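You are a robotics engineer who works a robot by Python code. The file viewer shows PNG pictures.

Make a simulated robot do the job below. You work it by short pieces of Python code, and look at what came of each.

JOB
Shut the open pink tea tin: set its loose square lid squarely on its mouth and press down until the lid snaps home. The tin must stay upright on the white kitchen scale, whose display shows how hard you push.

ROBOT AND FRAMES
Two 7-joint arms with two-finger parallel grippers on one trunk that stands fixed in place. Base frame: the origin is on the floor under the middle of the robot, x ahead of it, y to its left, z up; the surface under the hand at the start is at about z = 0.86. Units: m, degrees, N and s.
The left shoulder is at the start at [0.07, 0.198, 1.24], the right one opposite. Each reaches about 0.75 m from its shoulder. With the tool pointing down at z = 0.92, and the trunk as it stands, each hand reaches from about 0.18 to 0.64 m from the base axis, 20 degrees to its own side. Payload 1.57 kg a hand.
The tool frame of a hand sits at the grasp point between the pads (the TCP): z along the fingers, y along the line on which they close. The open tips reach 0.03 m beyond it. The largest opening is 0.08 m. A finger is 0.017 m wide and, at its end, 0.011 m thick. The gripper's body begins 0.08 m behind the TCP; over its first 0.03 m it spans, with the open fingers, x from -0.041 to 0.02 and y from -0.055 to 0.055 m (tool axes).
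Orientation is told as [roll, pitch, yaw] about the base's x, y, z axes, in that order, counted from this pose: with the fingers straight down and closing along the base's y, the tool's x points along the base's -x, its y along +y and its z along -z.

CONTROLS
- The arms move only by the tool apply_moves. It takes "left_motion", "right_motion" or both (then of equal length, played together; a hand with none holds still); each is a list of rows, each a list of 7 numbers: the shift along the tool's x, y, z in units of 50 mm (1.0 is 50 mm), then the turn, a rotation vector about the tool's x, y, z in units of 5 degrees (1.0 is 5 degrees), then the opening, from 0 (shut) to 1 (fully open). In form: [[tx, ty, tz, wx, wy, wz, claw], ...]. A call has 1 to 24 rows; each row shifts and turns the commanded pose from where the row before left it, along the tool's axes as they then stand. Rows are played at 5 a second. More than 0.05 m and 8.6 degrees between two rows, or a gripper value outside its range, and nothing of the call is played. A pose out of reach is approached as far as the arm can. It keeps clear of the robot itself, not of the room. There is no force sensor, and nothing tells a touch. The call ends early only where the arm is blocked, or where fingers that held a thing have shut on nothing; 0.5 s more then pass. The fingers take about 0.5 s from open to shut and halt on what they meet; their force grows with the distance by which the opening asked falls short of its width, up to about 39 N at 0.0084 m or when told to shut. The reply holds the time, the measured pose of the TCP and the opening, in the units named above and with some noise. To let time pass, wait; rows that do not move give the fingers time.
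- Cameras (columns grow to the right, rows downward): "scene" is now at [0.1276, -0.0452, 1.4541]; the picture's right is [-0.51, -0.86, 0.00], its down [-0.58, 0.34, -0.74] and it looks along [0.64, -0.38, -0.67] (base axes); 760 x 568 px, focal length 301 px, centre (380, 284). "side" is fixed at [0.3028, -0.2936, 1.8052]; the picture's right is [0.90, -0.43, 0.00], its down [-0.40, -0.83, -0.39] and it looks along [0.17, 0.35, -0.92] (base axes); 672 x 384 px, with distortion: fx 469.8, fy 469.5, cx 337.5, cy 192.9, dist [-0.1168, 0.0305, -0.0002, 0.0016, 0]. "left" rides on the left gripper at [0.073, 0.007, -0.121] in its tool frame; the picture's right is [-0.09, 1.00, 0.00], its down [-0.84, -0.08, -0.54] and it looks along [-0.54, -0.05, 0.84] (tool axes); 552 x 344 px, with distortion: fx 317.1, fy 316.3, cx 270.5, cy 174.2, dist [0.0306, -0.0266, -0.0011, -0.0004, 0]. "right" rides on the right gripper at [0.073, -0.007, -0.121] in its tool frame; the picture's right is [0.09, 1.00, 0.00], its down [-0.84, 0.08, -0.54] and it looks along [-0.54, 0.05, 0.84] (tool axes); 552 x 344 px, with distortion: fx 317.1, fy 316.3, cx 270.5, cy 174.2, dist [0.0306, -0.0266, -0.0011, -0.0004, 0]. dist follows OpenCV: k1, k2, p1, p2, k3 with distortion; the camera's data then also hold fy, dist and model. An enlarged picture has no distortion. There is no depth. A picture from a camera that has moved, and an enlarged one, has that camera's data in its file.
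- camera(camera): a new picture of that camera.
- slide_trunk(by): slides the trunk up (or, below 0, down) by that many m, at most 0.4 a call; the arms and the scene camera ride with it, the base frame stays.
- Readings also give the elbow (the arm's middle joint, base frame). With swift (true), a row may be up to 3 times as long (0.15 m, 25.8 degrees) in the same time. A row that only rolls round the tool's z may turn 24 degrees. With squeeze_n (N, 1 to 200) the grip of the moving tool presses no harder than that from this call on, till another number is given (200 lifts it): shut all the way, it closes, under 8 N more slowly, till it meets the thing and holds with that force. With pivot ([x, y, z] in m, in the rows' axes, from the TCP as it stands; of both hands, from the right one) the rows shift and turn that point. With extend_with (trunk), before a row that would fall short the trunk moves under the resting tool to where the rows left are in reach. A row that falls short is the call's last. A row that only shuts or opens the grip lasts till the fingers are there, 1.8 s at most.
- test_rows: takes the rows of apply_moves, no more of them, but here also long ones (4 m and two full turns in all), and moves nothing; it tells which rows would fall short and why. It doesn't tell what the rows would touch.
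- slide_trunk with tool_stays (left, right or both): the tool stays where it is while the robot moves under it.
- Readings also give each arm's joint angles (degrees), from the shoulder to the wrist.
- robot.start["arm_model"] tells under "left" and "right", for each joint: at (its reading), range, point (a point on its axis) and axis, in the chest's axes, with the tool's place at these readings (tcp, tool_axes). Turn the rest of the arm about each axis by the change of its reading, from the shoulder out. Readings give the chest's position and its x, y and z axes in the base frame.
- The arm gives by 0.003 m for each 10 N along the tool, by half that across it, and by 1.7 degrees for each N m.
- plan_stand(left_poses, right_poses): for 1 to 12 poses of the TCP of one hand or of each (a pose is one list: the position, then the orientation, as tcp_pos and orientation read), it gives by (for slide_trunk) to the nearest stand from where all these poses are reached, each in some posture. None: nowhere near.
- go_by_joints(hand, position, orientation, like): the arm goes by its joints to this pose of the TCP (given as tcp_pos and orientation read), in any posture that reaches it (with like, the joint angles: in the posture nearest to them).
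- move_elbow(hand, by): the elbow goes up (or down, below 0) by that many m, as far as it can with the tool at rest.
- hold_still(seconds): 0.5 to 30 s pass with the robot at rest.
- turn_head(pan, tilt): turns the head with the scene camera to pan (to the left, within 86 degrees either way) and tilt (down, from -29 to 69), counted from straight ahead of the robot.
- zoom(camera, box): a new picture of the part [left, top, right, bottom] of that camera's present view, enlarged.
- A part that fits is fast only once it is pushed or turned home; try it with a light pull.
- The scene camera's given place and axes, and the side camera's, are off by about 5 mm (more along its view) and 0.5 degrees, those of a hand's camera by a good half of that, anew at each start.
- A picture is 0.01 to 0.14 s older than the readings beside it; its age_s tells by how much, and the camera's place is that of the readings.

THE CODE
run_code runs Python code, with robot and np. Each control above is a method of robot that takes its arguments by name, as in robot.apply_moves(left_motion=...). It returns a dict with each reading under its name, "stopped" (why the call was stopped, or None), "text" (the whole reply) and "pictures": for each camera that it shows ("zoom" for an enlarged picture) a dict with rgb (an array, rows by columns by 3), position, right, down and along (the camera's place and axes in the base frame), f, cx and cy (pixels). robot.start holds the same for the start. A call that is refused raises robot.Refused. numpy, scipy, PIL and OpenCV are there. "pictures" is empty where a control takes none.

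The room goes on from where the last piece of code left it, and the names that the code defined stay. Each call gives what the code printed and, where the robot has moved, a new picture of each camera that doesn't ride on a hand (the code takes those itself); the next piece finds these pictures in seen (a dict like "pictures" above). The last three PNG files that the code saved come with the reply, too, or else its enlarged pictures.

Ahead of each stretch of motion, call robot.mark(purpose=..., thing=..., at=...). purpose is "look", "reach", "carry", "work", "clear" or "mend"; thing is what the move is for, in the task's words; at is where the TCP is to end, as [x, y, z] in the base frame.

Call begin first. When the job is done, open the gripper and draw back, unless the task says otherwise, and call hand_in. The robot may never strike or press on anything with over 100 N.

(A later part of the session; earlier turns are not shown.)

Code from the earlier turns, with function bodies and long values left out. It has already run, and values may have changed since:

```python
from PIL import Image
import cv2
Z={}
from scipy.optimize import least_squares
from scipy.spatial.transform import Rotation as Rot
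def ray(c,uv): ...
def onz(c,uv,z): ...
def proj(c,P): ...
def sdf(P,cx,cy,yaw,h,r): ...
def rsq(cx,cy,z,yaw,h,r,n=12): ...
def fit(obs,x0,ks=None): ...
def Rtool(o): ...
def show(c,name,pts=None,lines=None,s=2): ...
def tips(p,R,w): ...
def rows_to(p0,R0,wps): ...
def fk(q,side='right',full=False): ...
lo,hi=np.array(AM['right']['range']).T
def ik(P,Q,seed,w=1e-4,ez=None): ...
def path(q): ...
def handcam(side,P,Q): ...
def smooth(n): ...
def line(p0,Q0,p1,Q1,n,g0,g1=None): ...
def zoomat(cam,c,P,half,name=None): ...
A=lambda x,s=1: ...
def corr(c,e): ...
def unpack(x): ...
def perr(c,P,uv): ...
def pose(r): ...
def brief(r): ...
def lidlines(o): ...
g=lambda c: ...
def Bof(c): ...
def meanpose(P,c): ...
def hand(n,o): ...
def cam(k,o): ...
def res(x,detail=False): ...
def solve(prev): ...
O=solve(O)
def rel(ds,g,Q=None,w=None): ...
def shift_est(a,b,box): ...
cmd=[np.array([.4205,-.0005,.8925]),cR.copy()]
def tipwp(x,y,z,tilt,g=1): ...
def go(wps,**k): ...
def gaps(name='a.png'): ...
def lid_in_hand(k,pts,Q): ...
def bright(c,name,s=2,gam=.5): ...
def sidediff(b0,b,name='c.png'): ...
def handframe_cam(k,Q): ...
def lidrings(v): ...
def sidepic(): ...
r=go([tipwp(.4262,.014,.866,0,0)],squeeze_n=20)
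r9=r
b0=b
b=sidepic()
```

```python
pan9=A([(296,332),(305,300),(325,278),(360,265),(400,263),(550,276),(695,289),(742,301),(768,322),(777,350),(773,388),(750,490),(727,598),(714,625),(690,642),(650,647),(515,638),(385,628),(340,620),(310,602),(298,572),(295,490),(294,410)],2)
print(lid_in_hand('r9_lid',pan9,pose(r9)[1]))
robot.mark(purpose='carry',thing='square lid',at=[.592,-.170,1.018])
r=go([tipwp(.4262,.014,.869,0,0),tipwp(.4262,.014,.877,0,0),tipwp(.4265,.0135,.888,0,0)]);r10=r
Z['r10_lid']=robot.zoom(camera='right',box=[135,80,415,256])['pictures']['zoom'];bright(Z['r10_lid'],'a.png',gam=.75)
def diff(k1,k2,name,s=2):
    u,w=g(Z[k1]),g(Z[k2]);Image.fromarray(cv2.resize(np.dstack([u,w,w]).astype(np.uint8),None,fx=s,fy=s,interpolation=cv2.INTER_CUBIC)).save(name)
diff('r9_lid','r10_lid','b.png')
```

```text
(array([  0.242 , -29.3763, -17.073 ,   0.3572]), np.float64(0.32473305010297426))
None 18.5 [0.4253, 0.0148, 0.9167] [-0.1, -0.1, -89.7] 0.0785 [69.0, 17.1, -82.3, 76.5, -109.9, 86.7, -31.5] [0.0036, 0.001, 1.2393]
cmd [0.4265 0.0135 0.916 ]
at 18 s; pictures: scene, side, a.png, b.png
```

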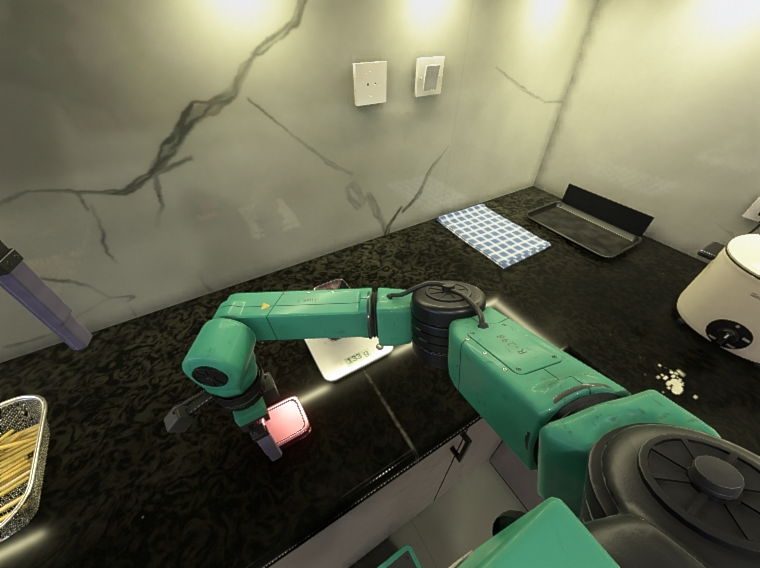

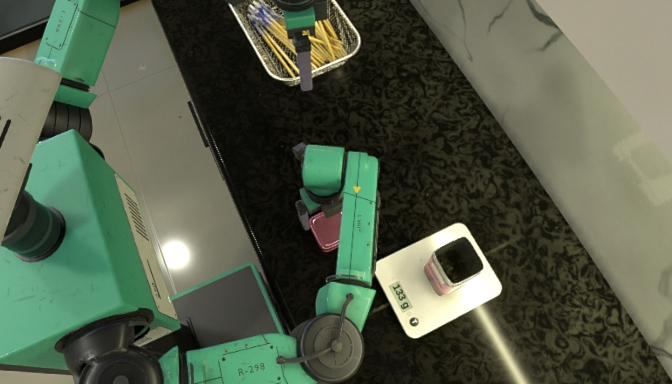

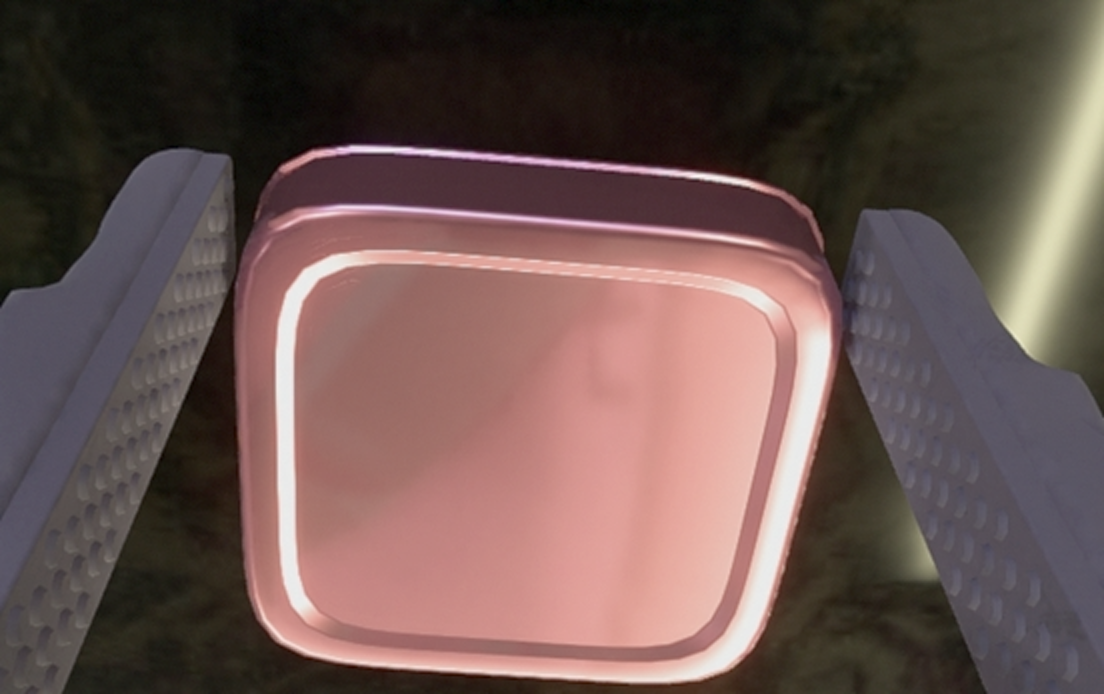

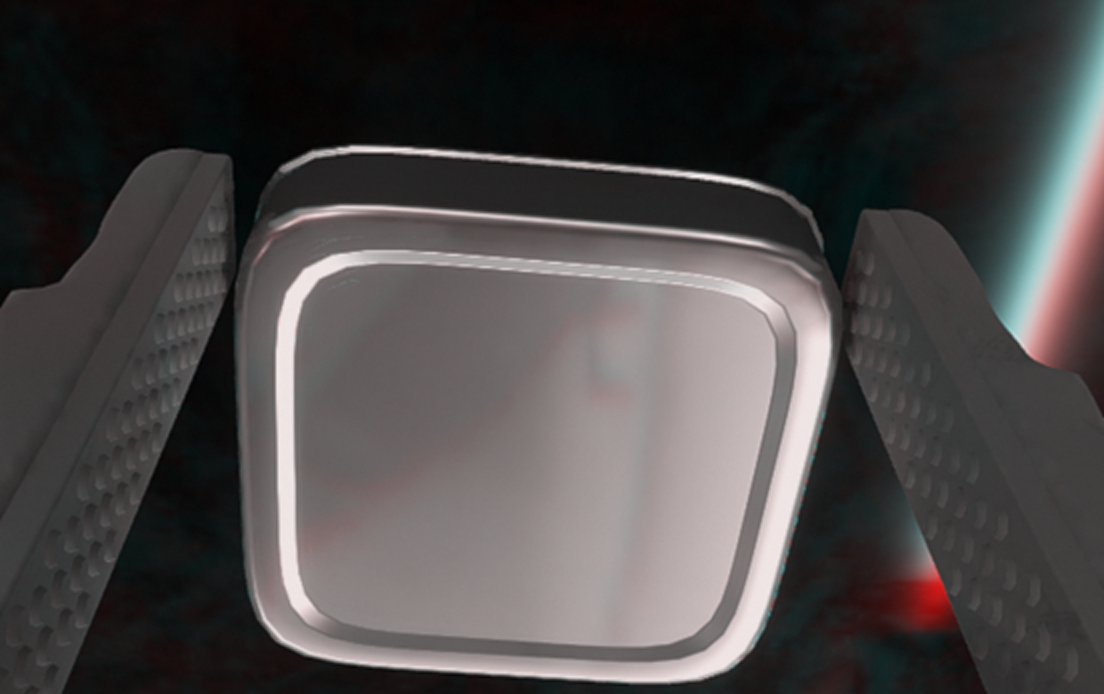

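```python
tR=Rtool([0,0,-90.5])
B=np.array([cmd[0],[.43,.01,1.06],[.535,-.085,1.065],[.592,-.170,1.048]])
rv=Rot.from_matrix(tR@cmd[1].T).as_rotvec()
wps=[((1-s)**3*B[0]+3*s*(1-s)**2*B[1]+3*s*s*(1-s)*B[2]+s**3*B[3],Rot.from_rotvec(rv*s).as_matrix()@cmd[1],0) for s in smooth(15)]
print(np.array([w[0] for w in wps]))
t=robot.test_rows(right_motion=rows_to(cmd[0],cmd[1],wps+[([.592,-.170,1.0],tR,0),([.597,-.2,1.0],tR,0)]))['text'];print(t)
if t.startswith('every'):
    r=go(wps);r11=r
    Z['r11_lid']=robot.zoom(camera='right',box=[135,80,415,256])['pictures']['zoom']
    print('slip px',shift_est(g(Z['r9_lid']),g(Z['r11_lid']),(130,280,380,345)))
    Z['r11_tin']=robot.zoom(camera='right',box=[180,45,370,164])['pictures']['zoom'];show(Z['r11_tin'],'a.png')
    cs=robot.camera(camera='scene')['pictures']['scene'];show(zoomat('scene',cs,[.58,-.2,.97],75,'s11_tin'),'b.png',s=1.5)
    cl=robot.camera(camera='left')['pictures']['left'];show(zoomat('left',cl,[.592,-.19,.99],75,'l11_tin'),'c.png')
```

```text
[[ 0.4267  0.0133  0.9214]
 [ 0.4277  0.0124  0.936 ]
 [ 0.4307  0.0096  0.9565]
 [ 0.4369  0.0038  0.9796]
 [ 0.4471 -0.0059  1.002 ]
 [ 0.4614 -0.0198  1.0215]
 [ 0.4793 -0.0376  1.0366]
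 [ 0.4995 -0.0584  1.0469]
 [ 0.5205 -0.0809  1.0527]
 [ 0.5406 -0.1036  1.0547]
 [ 0.5584 -0.1249  1.0543]
 [ 0.5728 -0.1433  1.0525]
 [ 0.5834 -0.1575  1.0503]
 [ 0.5898 -0.1667  1.0486]
 [ 0.592  -0.17    1.048 ]]
every row is in reach
stopped in row 8 (right hand): the held thing left the tool; the commanded pose is now the measured one 20.7 [0.4893, -0.0488, 1.0444] [0.0, -0.1, -90.2] 0.0486 [82.3, 23.1, -74.5, 70.4, -101.1, 99.1, -44.3] [0.0038, 0.0011, 1.2393]
cmd [ 0.592 -0.17   1.048]
slip px [-67.7751   1.2786   0.1588 133.8756]
at 22 s; pictures: scene, side, a.png, b.png, c.png
```

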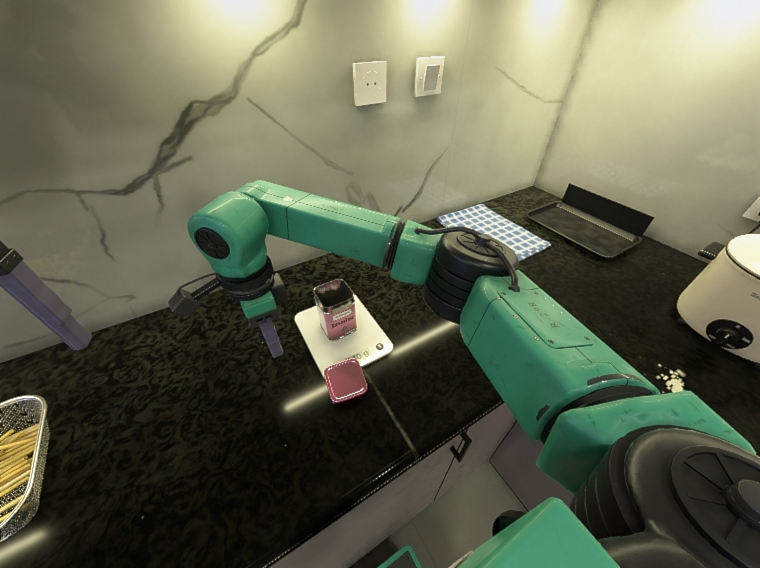

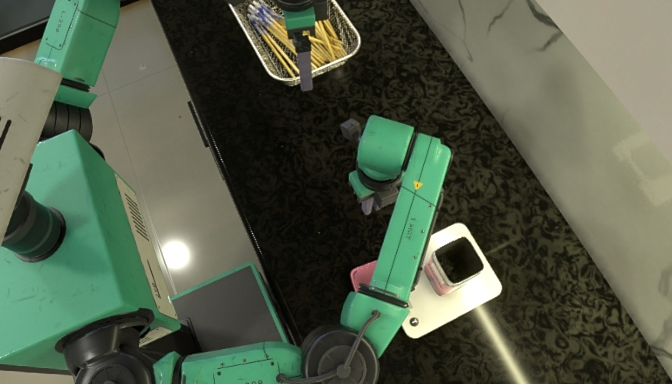

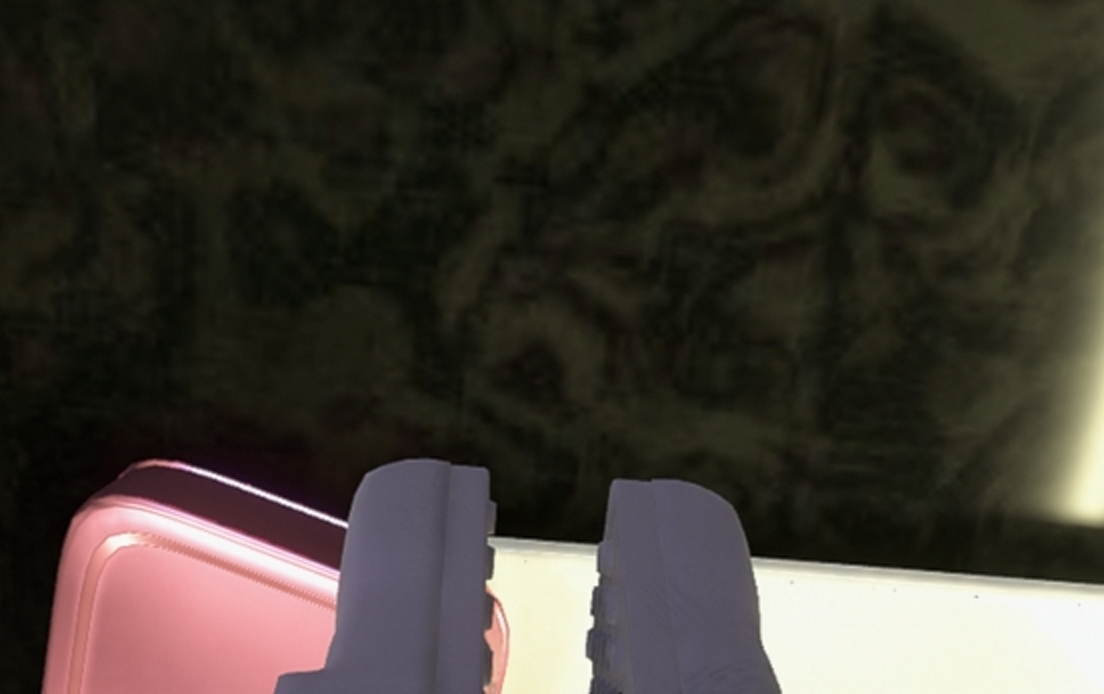

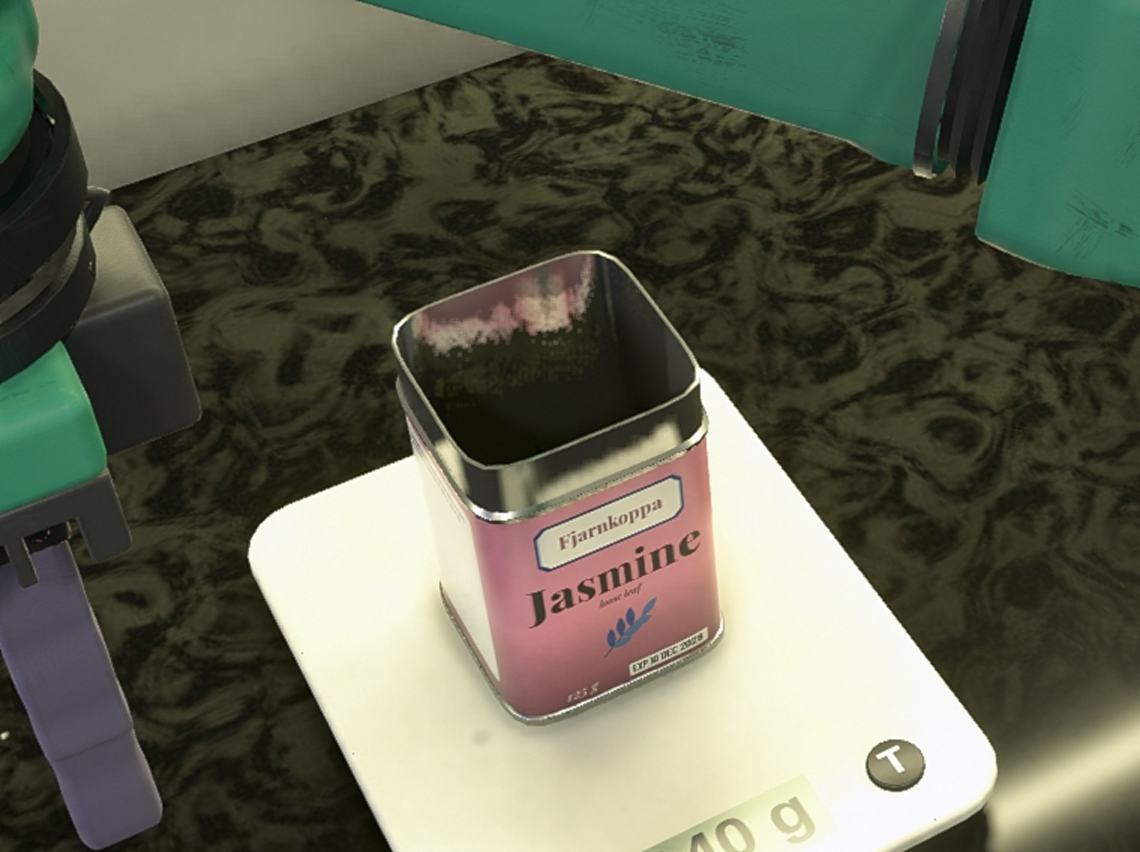

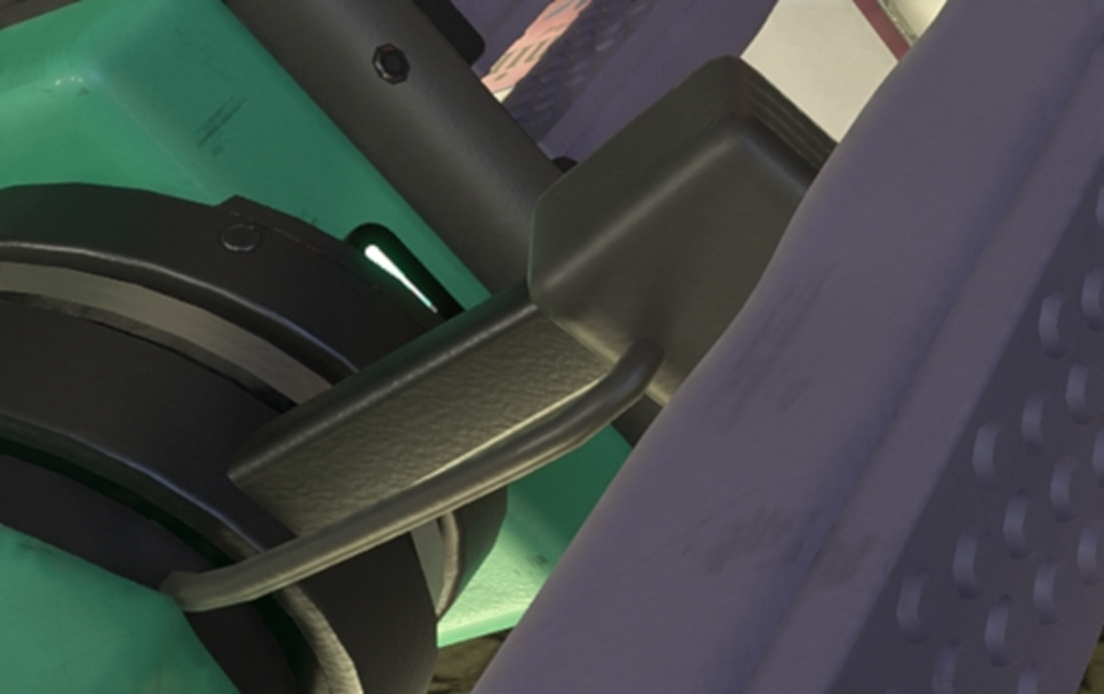

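```python
print(r11['text'])
cmd=[pose(r11)[0].copy(),pose(r11)[1].copy()]
cs=robot.camera(camera='scene')['pictures']['scene'];show(zoomat('scene',cs,[.465,-.165,.88],63,'s12_lid'),'a.png',s=1.5)
cr=robot.camera(camera='right')['pictures']['right'];show(cr,'b.png')
cl=robot.camera(camera='left')['pictures']['left'];show(cl,'c.png')
```

```text
time: 20.7
left_tcp_pos: [0.461, 0.1627, 1.2252]
left_orientation: [0.3, 0.1, -15.0]
left_grip_width: 0.0799
left_joint angles: [124.4, 42.1, -95.0, 96.8, 117.7, -104.8, 42.1]
left_elbow: [0.2406, 0.3449, 1.3524]
right_tcp_pos: [0.4893, -0.0488, 1.0444]
right_orientation: [0.0, -0.1, -90.2]
right_grip_width: 0.0486
right_joint angles: [82.3, 23.1, -74.5, 70.4, -101.1, 99.1, -44.3]
right_elbow: [0.3078, -0.2711, 1.2149]
right joints allow a turn about the tool's z of: [220.0, -120.0]
trunk travel left (down, up): [-0.813, 0.127]
chest position: [0.0038, 0.0011, 1.2393]
chest axes: [[1.0, 0.0, -0.003], [0.0, 1.0, -0.0005], [0.003, 0.0005, 1.0]]
head pan, tilt: [-30.6, 42.3]
stopped in row 8 (right hand): the held thing left the tool; the commanded pose is now the measured one
at 22 s; pictures: a.png, b.png, c.png
```

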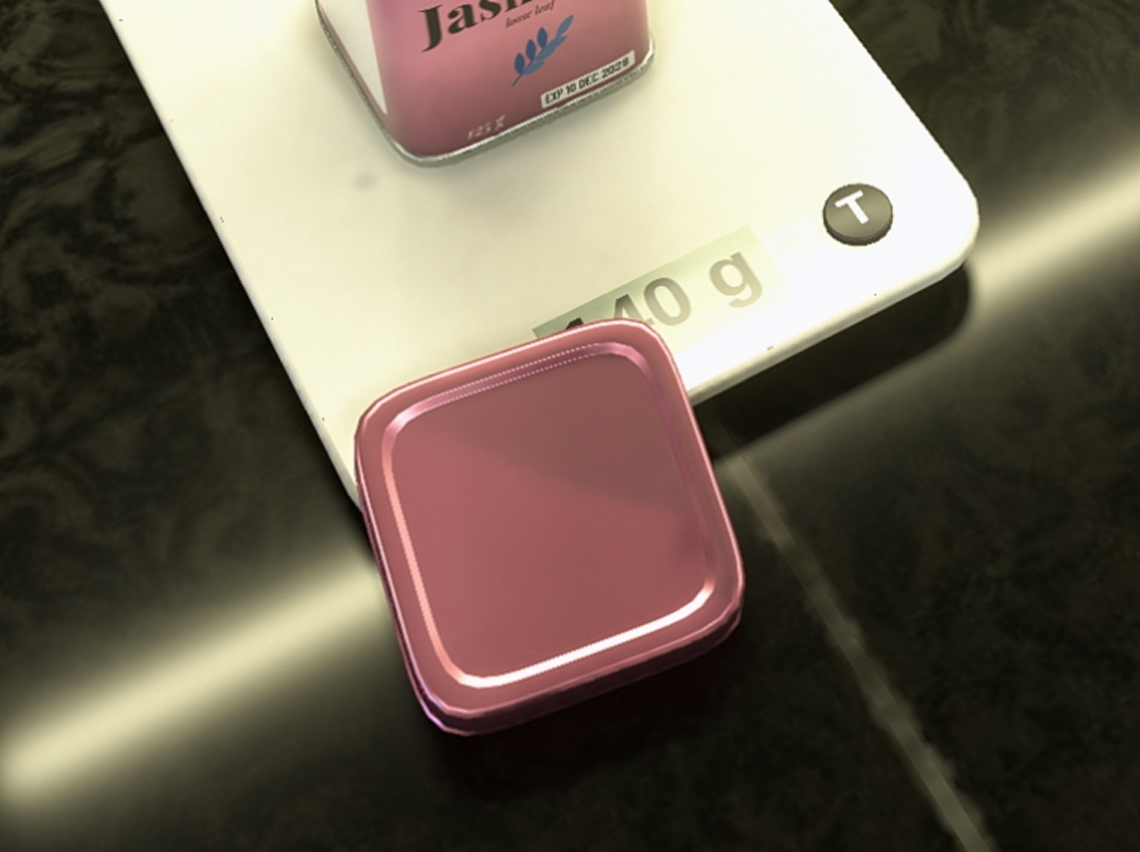

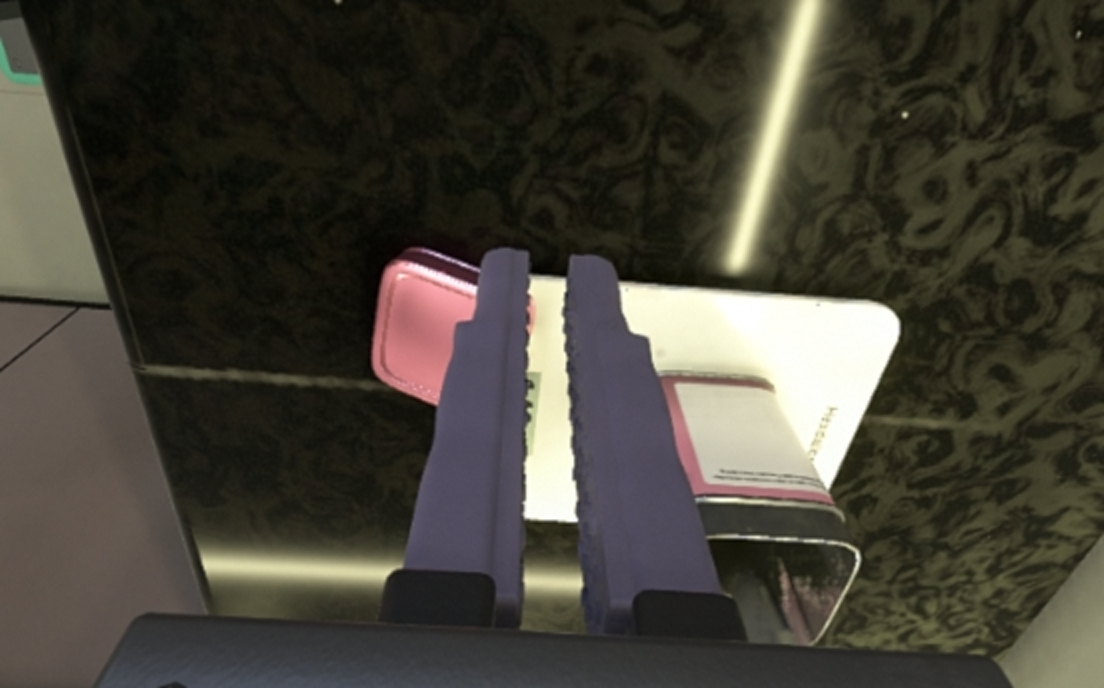

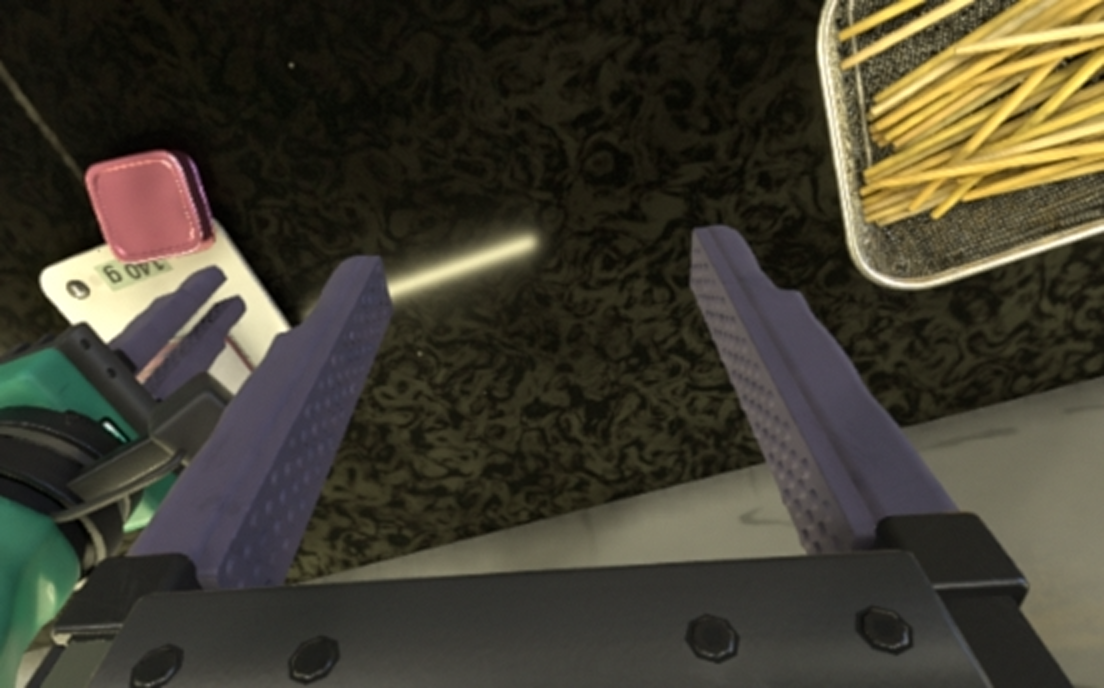

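```python
import time
time.sleep(1.0)
cl=robot.camera(camera='left')['pictures']['left']
Z['l12_lid']=robot.zoom(camera='left',box=[10,68,140,149])['pictures']['zoom'];show(Z['l12_lid'],'a.png')
Z['r12_lid']=robot.zoom(camera='right',box=[165,115,320,212])['pictures']['zoom'];show(Z['r12_lid'],'b.png')
Z['d12_lid']=robot.zoom(camera='side',box=[320,245,432,309])['pictures']['zoom'];show(Z['d12_lid'],'c.png',s=1.5)
```

```text
at 22 s; pictures: a.png, b.png, c.png
```

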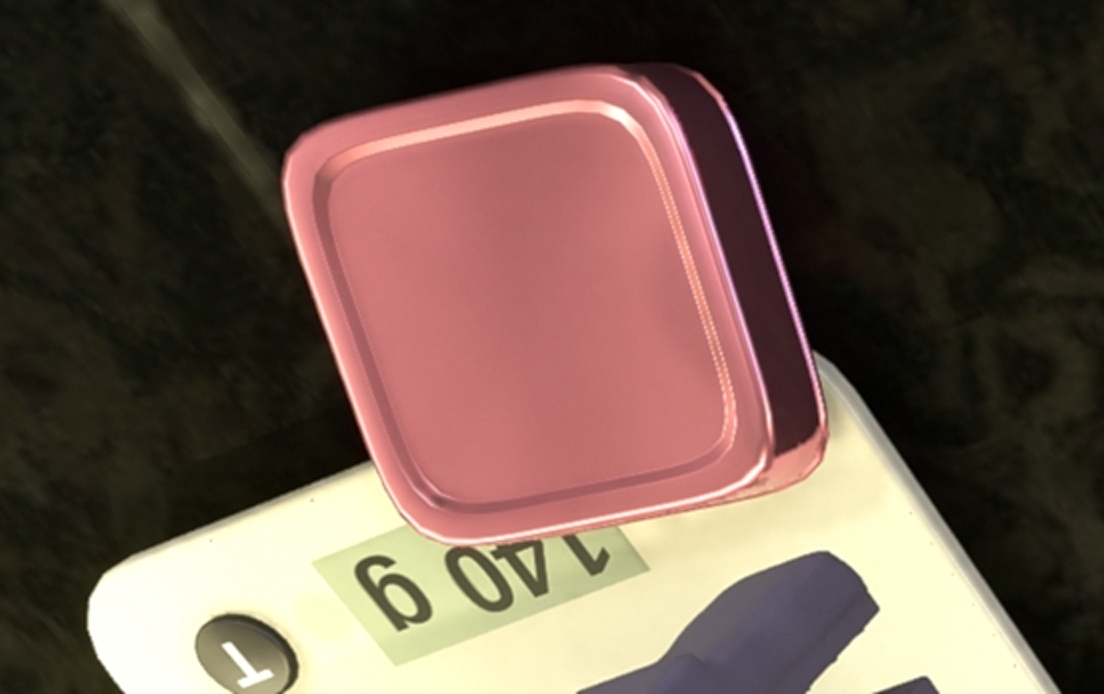

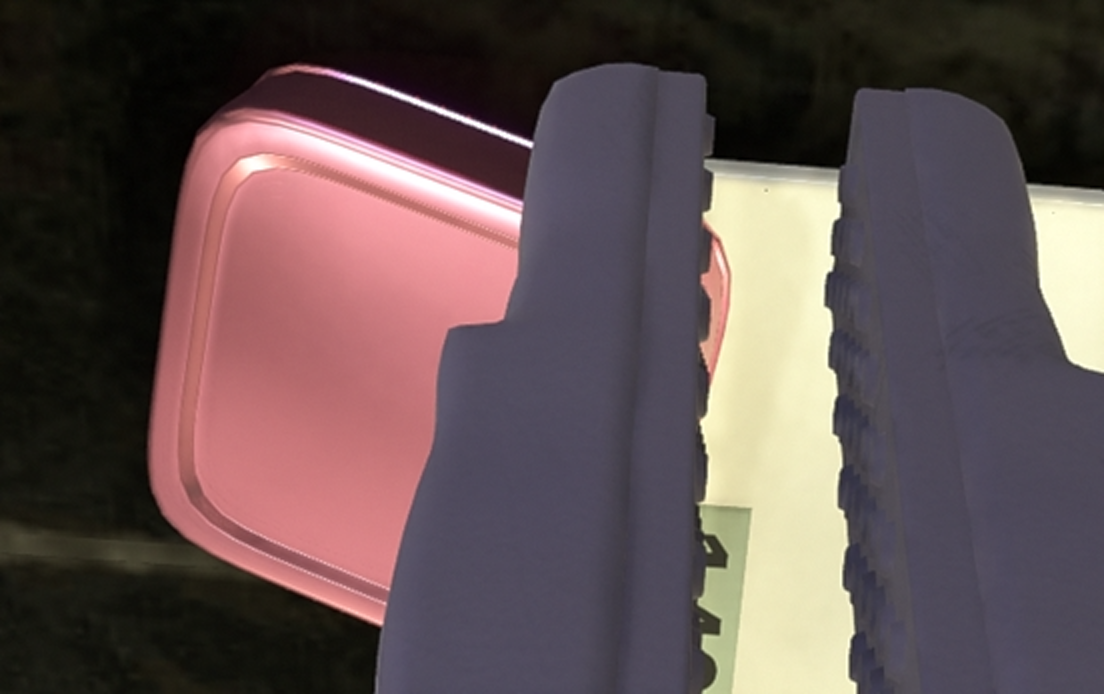

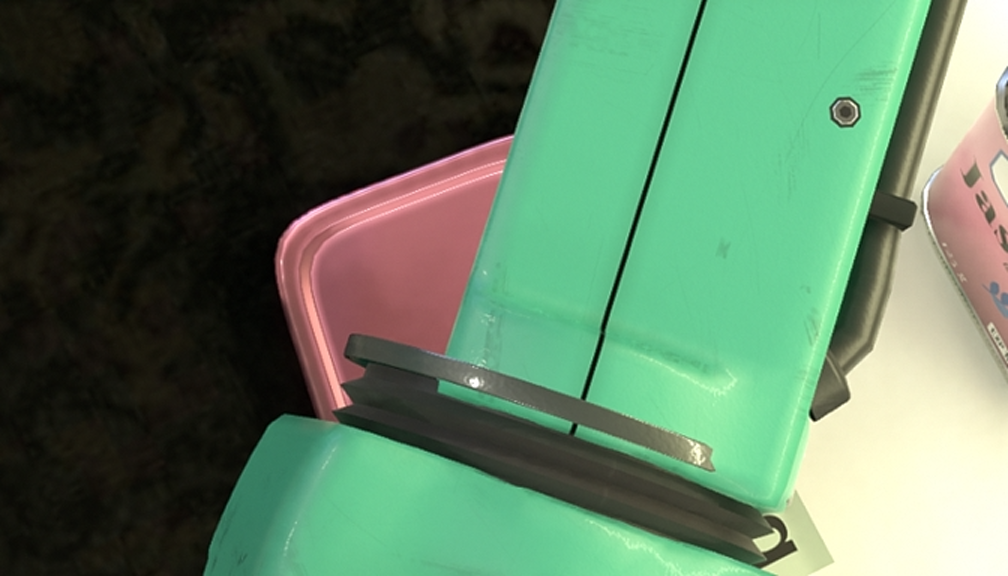

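```python
def fit6(obs,cams,x0,prior=None):
    def f(v):
        Q=Rot.from_euler('xyz',v[3:],degrees=True).as_matrix();out=[]
        for k,kind,pts in obs:
            c=cams[k];dz,h,rr={'pan':(0,.03039,.01056),'top':(0,.03765,.015),'bot':(-.0161,.03865,.016)}[kind]
            o=Q.T@(c['position']-v[:3]/1e3);d=ray(c,pts)@Q
            P=o+d*((dz-o[2])/d[:,2])[:,None];out.append(sdf(P,0,0,0,h,rr)*1e3)
        return np.concatenate(out)
    s=least_squares(f,x0);return s.x,np.sqrt(np.mean(s.fun**2)),np.sqrt(np.diag(np.linalg.inv(s.jac.T@s.jac)))*.3
obs=[('s12_lid','pan',A([(393,462),(400,434),(424,413),(505,384),(585,356),(612,352),(637,366),(650,390),(678,470),(703,555),(704,580),(690,600),(668,613),(590,642),(505,673),(480,678),(458,668),(444,648),(418,555)],1.5)),
('s12_lid','top',A([(400,387),(490,354),(585,322),(682,375),(710,465),(738,550)],1.5)),
('l12_lid','pan',A([(328,205),(335,180),(358,161),(390,150),(475,130),(560,113),(596,112),(625,126),(645,158),(682,275),(718,395),(724,425),(714,448),(685,463),(595,483),(505,501),(468,503),(440,492),(420,465),(372,335)],2)),
('l12_lid','top',A([(350,112),(460,88),(570,67),(290,220),(335,345),(380,475),(520,539),(610,525)],2)),
('l12_lid','bot',A([(740,125),(782,255),(822,385)],2)),
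('r12_lid','pan',A([(226,215),(236,186),(258,170),(290,169),(400,206),(510,248),(210,340),(196,455),(203,490),(228,518),(310,558),(380,588)],2)),
('r12_lid','top',A([(179,190),(165,310),(150,430),(230,560),(300,592),(370,621)],2)),
('r12_lid','bot',A([(350,72),(440,106),(525,138)],2)),
('d12_lid','top',A([(330,201),(420,167),(505,137),(280,295),(298,355),(315,410)],1.5))]
cams={k:corr(Z[k],O[k[0]]) for k in('s12_lid','l12_lid','r12_lid','d12_lid')}
# re-anchor the moved cameras on the display corners
DC=np.c_[O['disp'][:8].reshape(4,2),np.full(4,O['disp'][8])]/1e3
def anchor(c,pairs):
    d=np.mean([np.r_[perr(c,P,uv),0] for P,uv in pairs],axis=0);print('anchor mm',d[:2]);return corr(c,np.r_[d,0,0,0])
cams['s12_lid']=anchor(cams['s12_lid'],[(DC[0],A((532,329),1.5)),(DC[1],A((750,226),1.5))])
cams['l12_lid']=anchor(cams['l12_lid'],[(DC[0],A((651,572),2)),(DC[1],A((395,666),2)),(DC[2],A((311,561),2))])
cams['r12_lid']=anchor(cams['r12_lid'],[(DC[0],A((752,508),2))])
v,e,sd=fit6(obs,cams,[445,-150,890,0,-18,-8]);print(v,e,sd)
LidP=v[:3]/1e3;LidR=Rot.from_euler('xyz',v[3:],degrees=True).as_matrix()
def rings6(P,Q):return [L@Q.T+P for L in lidrings(np.zeros(4))]
bt=rings6(LidP,LidR)[2];print('lowest',bt[bt[:,2].argmin()],'highest',bt[bt[:,2].argmax()]);print(LidR)
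print('scale edge',onz(cams['s12_lid'],A([(700,396),(830,329),(940,272),(330,455),(220,240),(120,40)],1.5),.8783))
print('bottom ring near scale edge',[bt[i]+(bt[i+1]-bt[i])*(.4685-bt[i,0])/(bt[i+1,0]-bt[i,0]) for i in range(len(bt)-1) if (bt[i,0]-.4685)*(bt[i+1,0]-.4685)<0])
show(cams['s12_lid'],'a.png',lines=rings6(LidP,LidR),s=1.5)
r=robot.hold_still(seconds=.5);brief(r);r12=r
show(robot.zoom(camera='right',box=[165,115,320,212])['pictures']['zoom'],'b.png')
```

```text
anchor mm [-0.0351 -0.4217]
anchor mm [0.0666 0.6143]
anchor mm [-2.5933 -0.9026]
[ 448.0826 -150.0794  889.367     0.4287  -18.0196   -8.8363] 0.38350544084079097 [0.0579 0.0713 0.1153 0.1711 0.2483 0.1562]
lowest [ 0.4133 -0.1675  0.8619] highest [ 0.4928 -0.134   0.8862]
[[ 0.9397  0.1513 -0.3068]
 [-0.1461  0.9885  0.0401]
 [ 0.3093  0.0071  0.9509]]
scale edge [[ 0.4628 -0.1961  0.8783]
 [ 0.463  -0.232   0.8783]
 [ 0.4633 -0.2637  0.8783]
 [ 0.4931 -0.1143  0.8783]
 [ 0.5632 -0.1139  0.8783]
 [ 0.6376 -0.1139  0.8783]]
bottom ring near scale edge [array([ 0.4685, -0.114 ,  0.8775]), array([ 0.4685, -0.1922,  0.8808])]
None 22.9 [0.4892, -0.0491, 1.0442] [0.1, -0.2, -90.3] 0.0001 [82.4, 23.1, -74.5, 70.5, -101.1, 99.1, -44.3] [0.0038, 0.0009, 1.2393]
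at 23 s; pictures: scene, side, a.png, b.png
```

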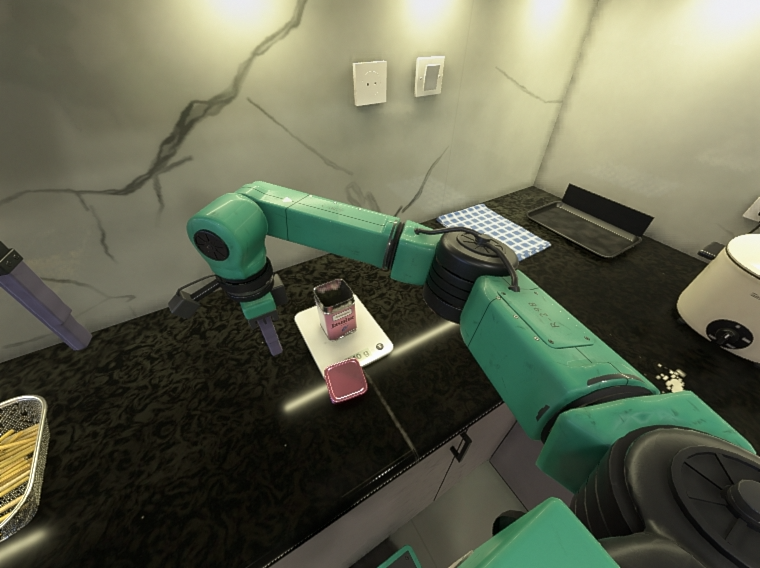

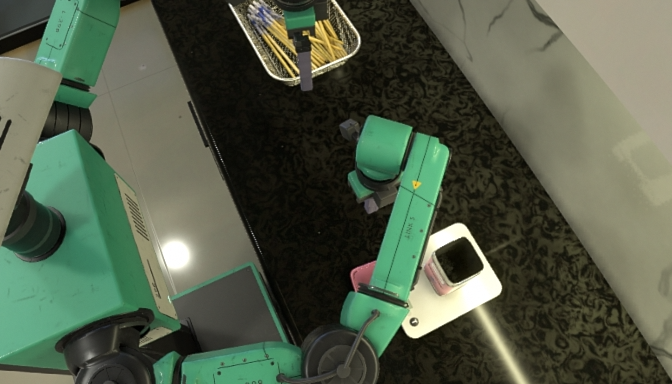

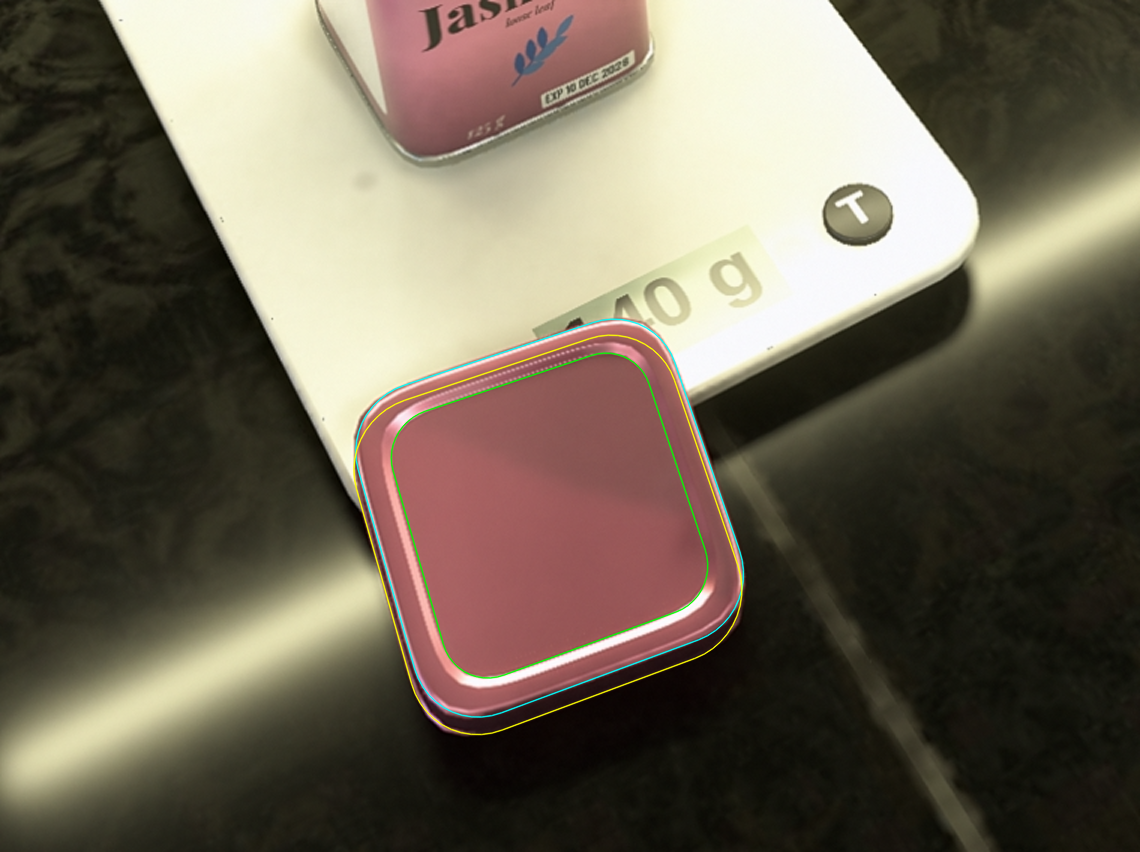

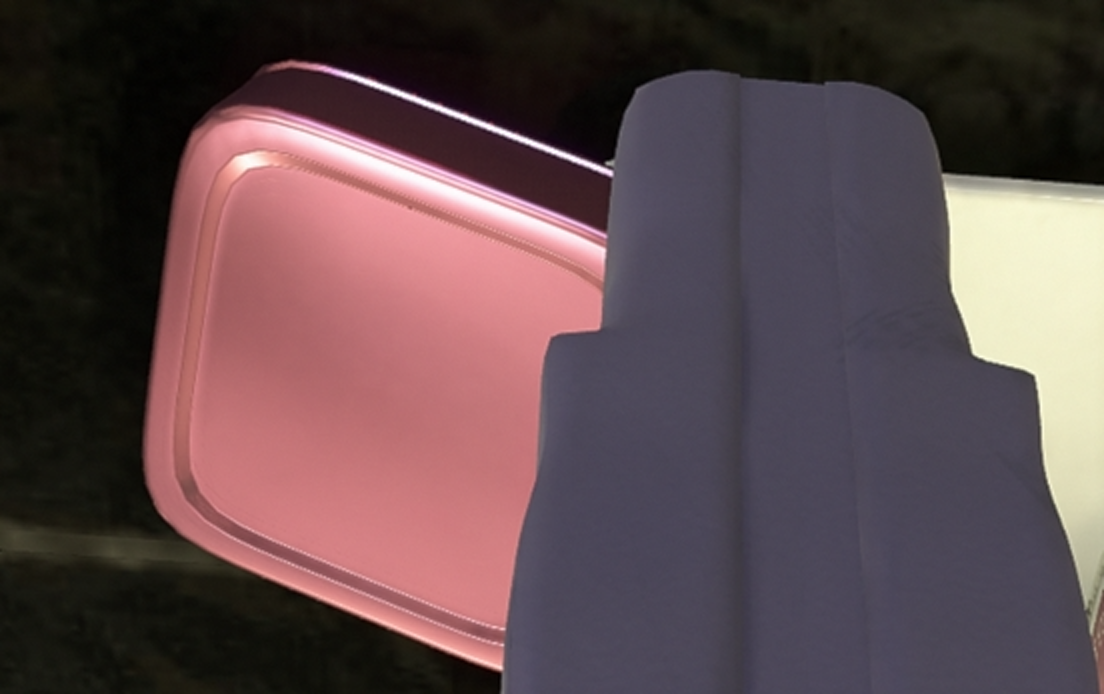

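```python
Rx=lambda a:Rot.from_euler('x',a,degrees=True).as_matrix();Ry=lambda a:Rot.from_euler('y',a,degrees=True).as_matrix();Rz=lambda a:Rot.from_euler('z',a,degrees=True).as_matrix()
def ori(Q):return Rot.from_matrix(Q@np.diag([-1.,1,-1])).as_euler('xyz',degrees=True)
WL,WR=.036,.016
QR=Rx(8)@Rtool([0,0,-90]);QL=Ry(-20)@Rx(-37)@Rtool([0,0,0])
cRt=np.array([.0085,0,.028]);cLt=np.array([0,WL/2,.028])
def hands(P,Q,gr,gl,up=0):
    QRw=Q@QR;QLw=Q@QL
    return (P+Q@[0,-.0407-gr,-.010+up]-QRw@cRt,QRw),(P+Q@[0,.0407+gl,-.009+up]-QLw@cLt,QLw)
def ik2(side,P,Q,seed,ez=None):
    def f(q):
        a_,B_,pts=fk(q,side,True)
        r=[(a_-P)*10,Rot.from_matrix(B_@Q.T).as_rotvec()*2,1e-3*np.radians(q-seed)]
        if ez is not None:r.append([(pts[3][2]-ez)*.5])
        return np.concatenate(r)
    s=least_squares(f,np.clip(seed,lo+1,hi-1),bounds=(lo,hi),xtol=1e-12,ftol=1e-14,gtol=1e-14);return s.x,np.linalg.norm(s.fun[:6])
TinP=np.array([.5922,-.1996,.9904]);TinR=Rz(-.3)
HovP=TinP+[0,0,.0167+.02]
def lidpath(ss):
    B=np.array([LidP,LidP+[-.005,0,.11],[.49,-.165,HovP[2]+.02],HovP]);rv=Rot.from_matrix(TinR@LidR.T).as_rotvec()
    return [((1-s)**3*B[0]+3*s*(1-s)**2*B[1]+3*s*s*(1-s)*B[2]+s**3*B[3],Rot.from_rotvec(rv*(lambda u:u*u*(3-2*u))(np.clip((s-.05)/.8,0,1))).as_matrix()@LidR) for s in ss]
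qL=np.array(r12['left_joint angles']);qR=np.array(r12['right_joint angles'])
pL,RL=np.array(r12['left_tcp_pos']),Rtool(r12['left_orientation'])
(pr_,Qr_),(pl_,Ql_)=hands(LidP,LidR,.01,.01)
print(pr_,ori(Qr_),pl_,ori(Ql_))
q=qL
for P,Q,_ in line(pL,RL,pl_,Ql_,12,1):
    q,e=ik2('left',P,Q,q);print('approach',np.round(q),round(e,4),fk(q,'left',True)[2][3])
for ez in(1.08,1.14):
    q,e=ik2('left',pl_,Ql_,np.array([55,20,-75,110,90,-40,0.]),ez);print('ez',ez)
    for P,Q in lidpath(np.linspace(0,1,9)):
        q,e=ik2('left',*hands(P,Q,0,0)[1],q);print('  L',P,np.round(q),round(e,4),fk(q,'left',True)[2][3])
q=qR
for P,Q,_ in line(*pose(r12),pr_,Qr_,5,1):q,e=ik2('right',P,Q,q)
for P,Q in lidpath(np.linspace(0,1,9)):
    q,e=ik2('right',*hands(P,Q,0,0)[0],q);print('  R',np.round(q),round(e,4),fk(q,'right',True)[2][3])
```

```text
[ 0.4335 -0.2117  0.9047] [ 18.2035   8.0125 -96.2118] [ 0.4387 -0.095   0.9073] [-36.4825 -38.019   -9.0224]
approach [ 123.   42.  -95.   98.  117. -103.   42.] 0.0 [0.242  0.3465 1.3499]
approach [122.  44. -96. 102. 116. -98.  44.] 0.0 [0.2413 0.352  1.3431]
approach [119.  46. -96. 108. 113. -90.  47.] 0.0 [0.2412 0.3588 1.3327]
approach [116.  47. -97. 115. 108. -80.  51.] 0.0 [0.2424 0.3646 1.3192]
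approach [ 111.   48. -100.  122.  100.  -70.   55.] 0.0 [0.2463 0.3674 1.303 ]
approach [ 105.   48. -104.  126.   87.  -58.   62.] 0.0 [0.2537 0.366  1.2827]
approach [  97.   46. -107.  127.   70.  -49.   69.] 0.0 [0.2632 0.3599 1.2549]
approach [  86.   43. -109.  125.   52.  -42.   77.] 0.0 [0.2703 0.35   1.2179]
approach [  75.   39. -108.  119.   36.  -37.   83.] 0.0 [0.2708 0.3377 1.178 ]
approach [  66.   36. -105.  113.   23.  -33.   86.] 0.0 [0.2655 0.3251 1.1436]
approach [  59.   34. -103.  108.   16.  -30.   88.] 0.0 [0.2587 0.3151 1.1205]
approach [  57.   33. -102.  106.   13.  -29.   89.] 0.0 [0.2557 0.3111 1.1122]
ez 1.08
  L [ 0.4481 -0.1501  0.8894] [ 45.  30. -89. 106.  18. -35.  73.] 0.0 [0.2327 0.3    1.0767]
  L [ 0.4486 -0.1508  0.9277] [ 49.  31. -88. 112.  23. -41.  74.] 0.0 [0.2433 0.3057 1.0918]
  L [ 0.4541 -0.153   0.9601] [ 54.  31. -86. 116.  31. -46.  74.] 0.0 [0.2565 0.3042 1.1076]
  L [ 0.4645 -0.1566  0.9866] [ 59.  29. -83. 115.  40. -51.  75.] 0.0 [0.2706 0.2965 1.1232]
  L [ 0.4799 -0.1619  1.007 ] [ 63.  26. -80. 112.  49. -55.  74.] 0.0 [0.2839 0.2836 1.1376]
  L [ 0.5004 -0.1687  1.0213] [ 67.  22. -78. 105.  57. -57.  73.] 0.0 [0.2954 0.266  1.1503]
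  L [ 0.5259 -0.1773  1.0295] [ 70.  16. -76.  96.  64. -59.  69.] 0.0 [0.3047 0.2441 1.1611]
  L [ 0.5565 -0.1875  1.0314] [ 72.  10. -75.  84.  68. -58.  63.] 0.0 [0.3111 0.2173 1.1704]
  L [ 0.5922 -0.1996  1.0271] [ 75.   1. -74.  66.  73. -57.  53.] 0.0 [0.3138 0.1788 1.1814]
ez 1.14
  L [ 0.4481 -0.1501  0.8894] [  66.   29. -113.  104.    6.  -26.  105.] 0.0 [0.2767 0.2999 1.1375]
  L [ 0.4486 -0.1508  0.9277] [  74.   31. -114.  110.   13.  -29.  104.] 0.0 [0.2859 0.3053 1.1661]
  L [ 0.4541 -0.153   0.9601] [  82.   30. -115.  114.   24.  -31.  103.] 0.0 [0.2947 0.3041 1.1966]
  L [ 0.4645 -0.1566  0.9866] [  90.   29. -115.  115.   37.  -31.  102.] 0.0 [0.3017 0.2967 1.2273]
  L [ 0.4799 -0.1619  1.007 ] [  96.   25. -114.  112.   53.  -30.   97.] 0.0 [0.3065 0.284  1.2542]
  L [ 0.5004 -0.1687  1.0213] [  99.   22. -112.  106.   69.  -31.   89.] 0.0 [0.3105 0.2676 1.269 ]
  L [ 0.5259 -0.1773  1.0295] [  99.   17. -108.   97.   82.  -34.   79.] 0.0 [0.3152 0.248  1.2685]
  L [ 0.5565 -0.1875  1.0314] [  96.   12. -103.   85.   91.  -37.   68.] 0.0 [0.3198 0.2229 1.2586]
  L [ 0.5922 -0.1996  1.0271] [ 91.   3. -98.  67.  97. -42.  55.] 0.0 [0.3212 0.1849 1.2417]
  R [  60.   68.  -79.  107. -115.   58.  -40.] 0.0 [ 0.1746 -0.4191  1.1851]
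  R [  63.   70.  -77.  110. -110.   64.  -41.] 0.0 [ 0.1709 -0.4234  1.1965]
  R [  67.   70.  -74.  107. -104.   70.  -46.] 0.0 [ 0.176  -0.4222  1.2032]
  R [ 71.  66. -73. 101. -99.  77. -52.] 0.0 [ 0.19   -0.4156  1.2065]
  R [ 74.  61. -72.  91. -95.  84. -58.] 0.0 [ 0.2104 -0.4035  1.2089]
  R [ 77.  55. -72.  79. -93.  90. -65.] 0.0 [ 0.2338 -0.386   1.2122]
  R [ 80.  47. -72.  65. -93.  94. -73.] 0.0 [ 0.2573 -0.3635  1.2172]
  R [ 83.  40. -73.  49. -94.  95. -81.] 0.0 [ 0.279  -0.3362  1.2237]
  R [ 87.  27. -74.  22. -97.  94. -95.] 0.0 [ 0.3055 -0.2855  1.2356]
at 23 s; pictures: none, as the robot has not moved
```

```python
QR=Ry(-4)@Rx(7)@Rtool([0,0,-90])
(pr_,Qr_),(pl_,Ql_)=hands(LidP,LidR,.008,.008,.002)
def bez(B,Q0,Q1,n,g0,g1,lead=1.0):
    B=np.array(B);rv=Rot.from_matrix(Q1@Q0.T).as_rotvec();out=[]
    for s in smooth(n):
        u=min(1,s*lead);out.append(((1-s)**3*B[0]+3*s*(1-s)**2*B[1]+3*s*s*(1-s)*B[2]+s**3*B[3],Rot.from_rotvec(rv*u).as_matrix()@Q0,g0+(g1-g0)*min(1,s*1.5)))
    return out
CR=[(pose(r11)[0]+pose(r12)[0])/2,Rtool([.05,-.15,-90.25])]
CL=[np.array([.4622,.1612,1.2245]),Rtool([.1,.05,-15])]
wR=bez([CR[0],CR[0]+[-.02,-.09,-.01],pr_+Qr_[:,2]*-.085,pr_],CR[1],Qr_,16,WR/.08,WR/.08)
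wL=bez([CL[0],CL[0]+[0,-.03,-.10],pl_+Ql_[:,2]*-.12,pl_],CL[1],Ql_,16,1,WL/.08)
print(robot.test_rows(right_motion=rows_to(*CR,wR),left_motion=rows_to(*CL,wL))['text'])
car=[hands(P,Q,-.002,-.003) for P,Q in lidpath(np.linspace(0,1,9))+[(TinP,TinR)]]
print(robot.test_rows(right_motion=rows_to(*CR,wR[1::2]+[(*h[0],WR/.08) for h in car]),left_motion=rows_to(*CL,wL[1::2]+[(*h[1],WL/.08) for h in car]))['text'])
for rows in(rows_to(*CR,wR),rows_to(*CL,wL)):
    rows=np.array(rows);print(np.linalg.norm(rows[:,:3],axis=1).max(),np.linalg.norm(rows[:,3:6],axis=1).max()*5)
print(np.array([LidR.T@(w[0]+w[1]@cRt-LidP) for w in wR[8:]])*1e3)
print(np.array([LidR.T@(w[0]+w[1]@cLt-LidP) for w in wL[10:]])*1e3)
print('left cam z',(pl_+Ql_@[.1,.007,-.121])[2],'palm',(pl_+Ql_@[.02,.055,-.08])[2])
```

```text
every row is in reach
every row is in reach
0.47720406701132995 2.2607575365791703
0.8620475110960633 4.7792379036941455
[[ 16.7163 -20.8208  69.0862]
 [  9.2911 -33.3855  55.9456]
 [  3.7913 -42.1526  41.7157]
 [  0.4695 -47.2844  27.2712]
 [ -0.8775 -49.4337  13.7473]
 [ -0.8564 -49.6268   2.4623]
 [ -0.3031 -49.0433  -5.208 ]
 [  0.     -48.7     -8.    ]]
[[ -9.9335 114.8183  58.0125]
 [-10.1602  91.136   35.9327]
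 [ -7.882   72.5332  17.8877]
 [ -4.3888  59.3031   4.4085]
 [ -1.2732  51.3819  -4.0497]
 [  0.      48.7     -7.    ]]
left cam z 0.9209980467283368 palm 0.9218175128363861
at 23 s; pictures: scene, side
```

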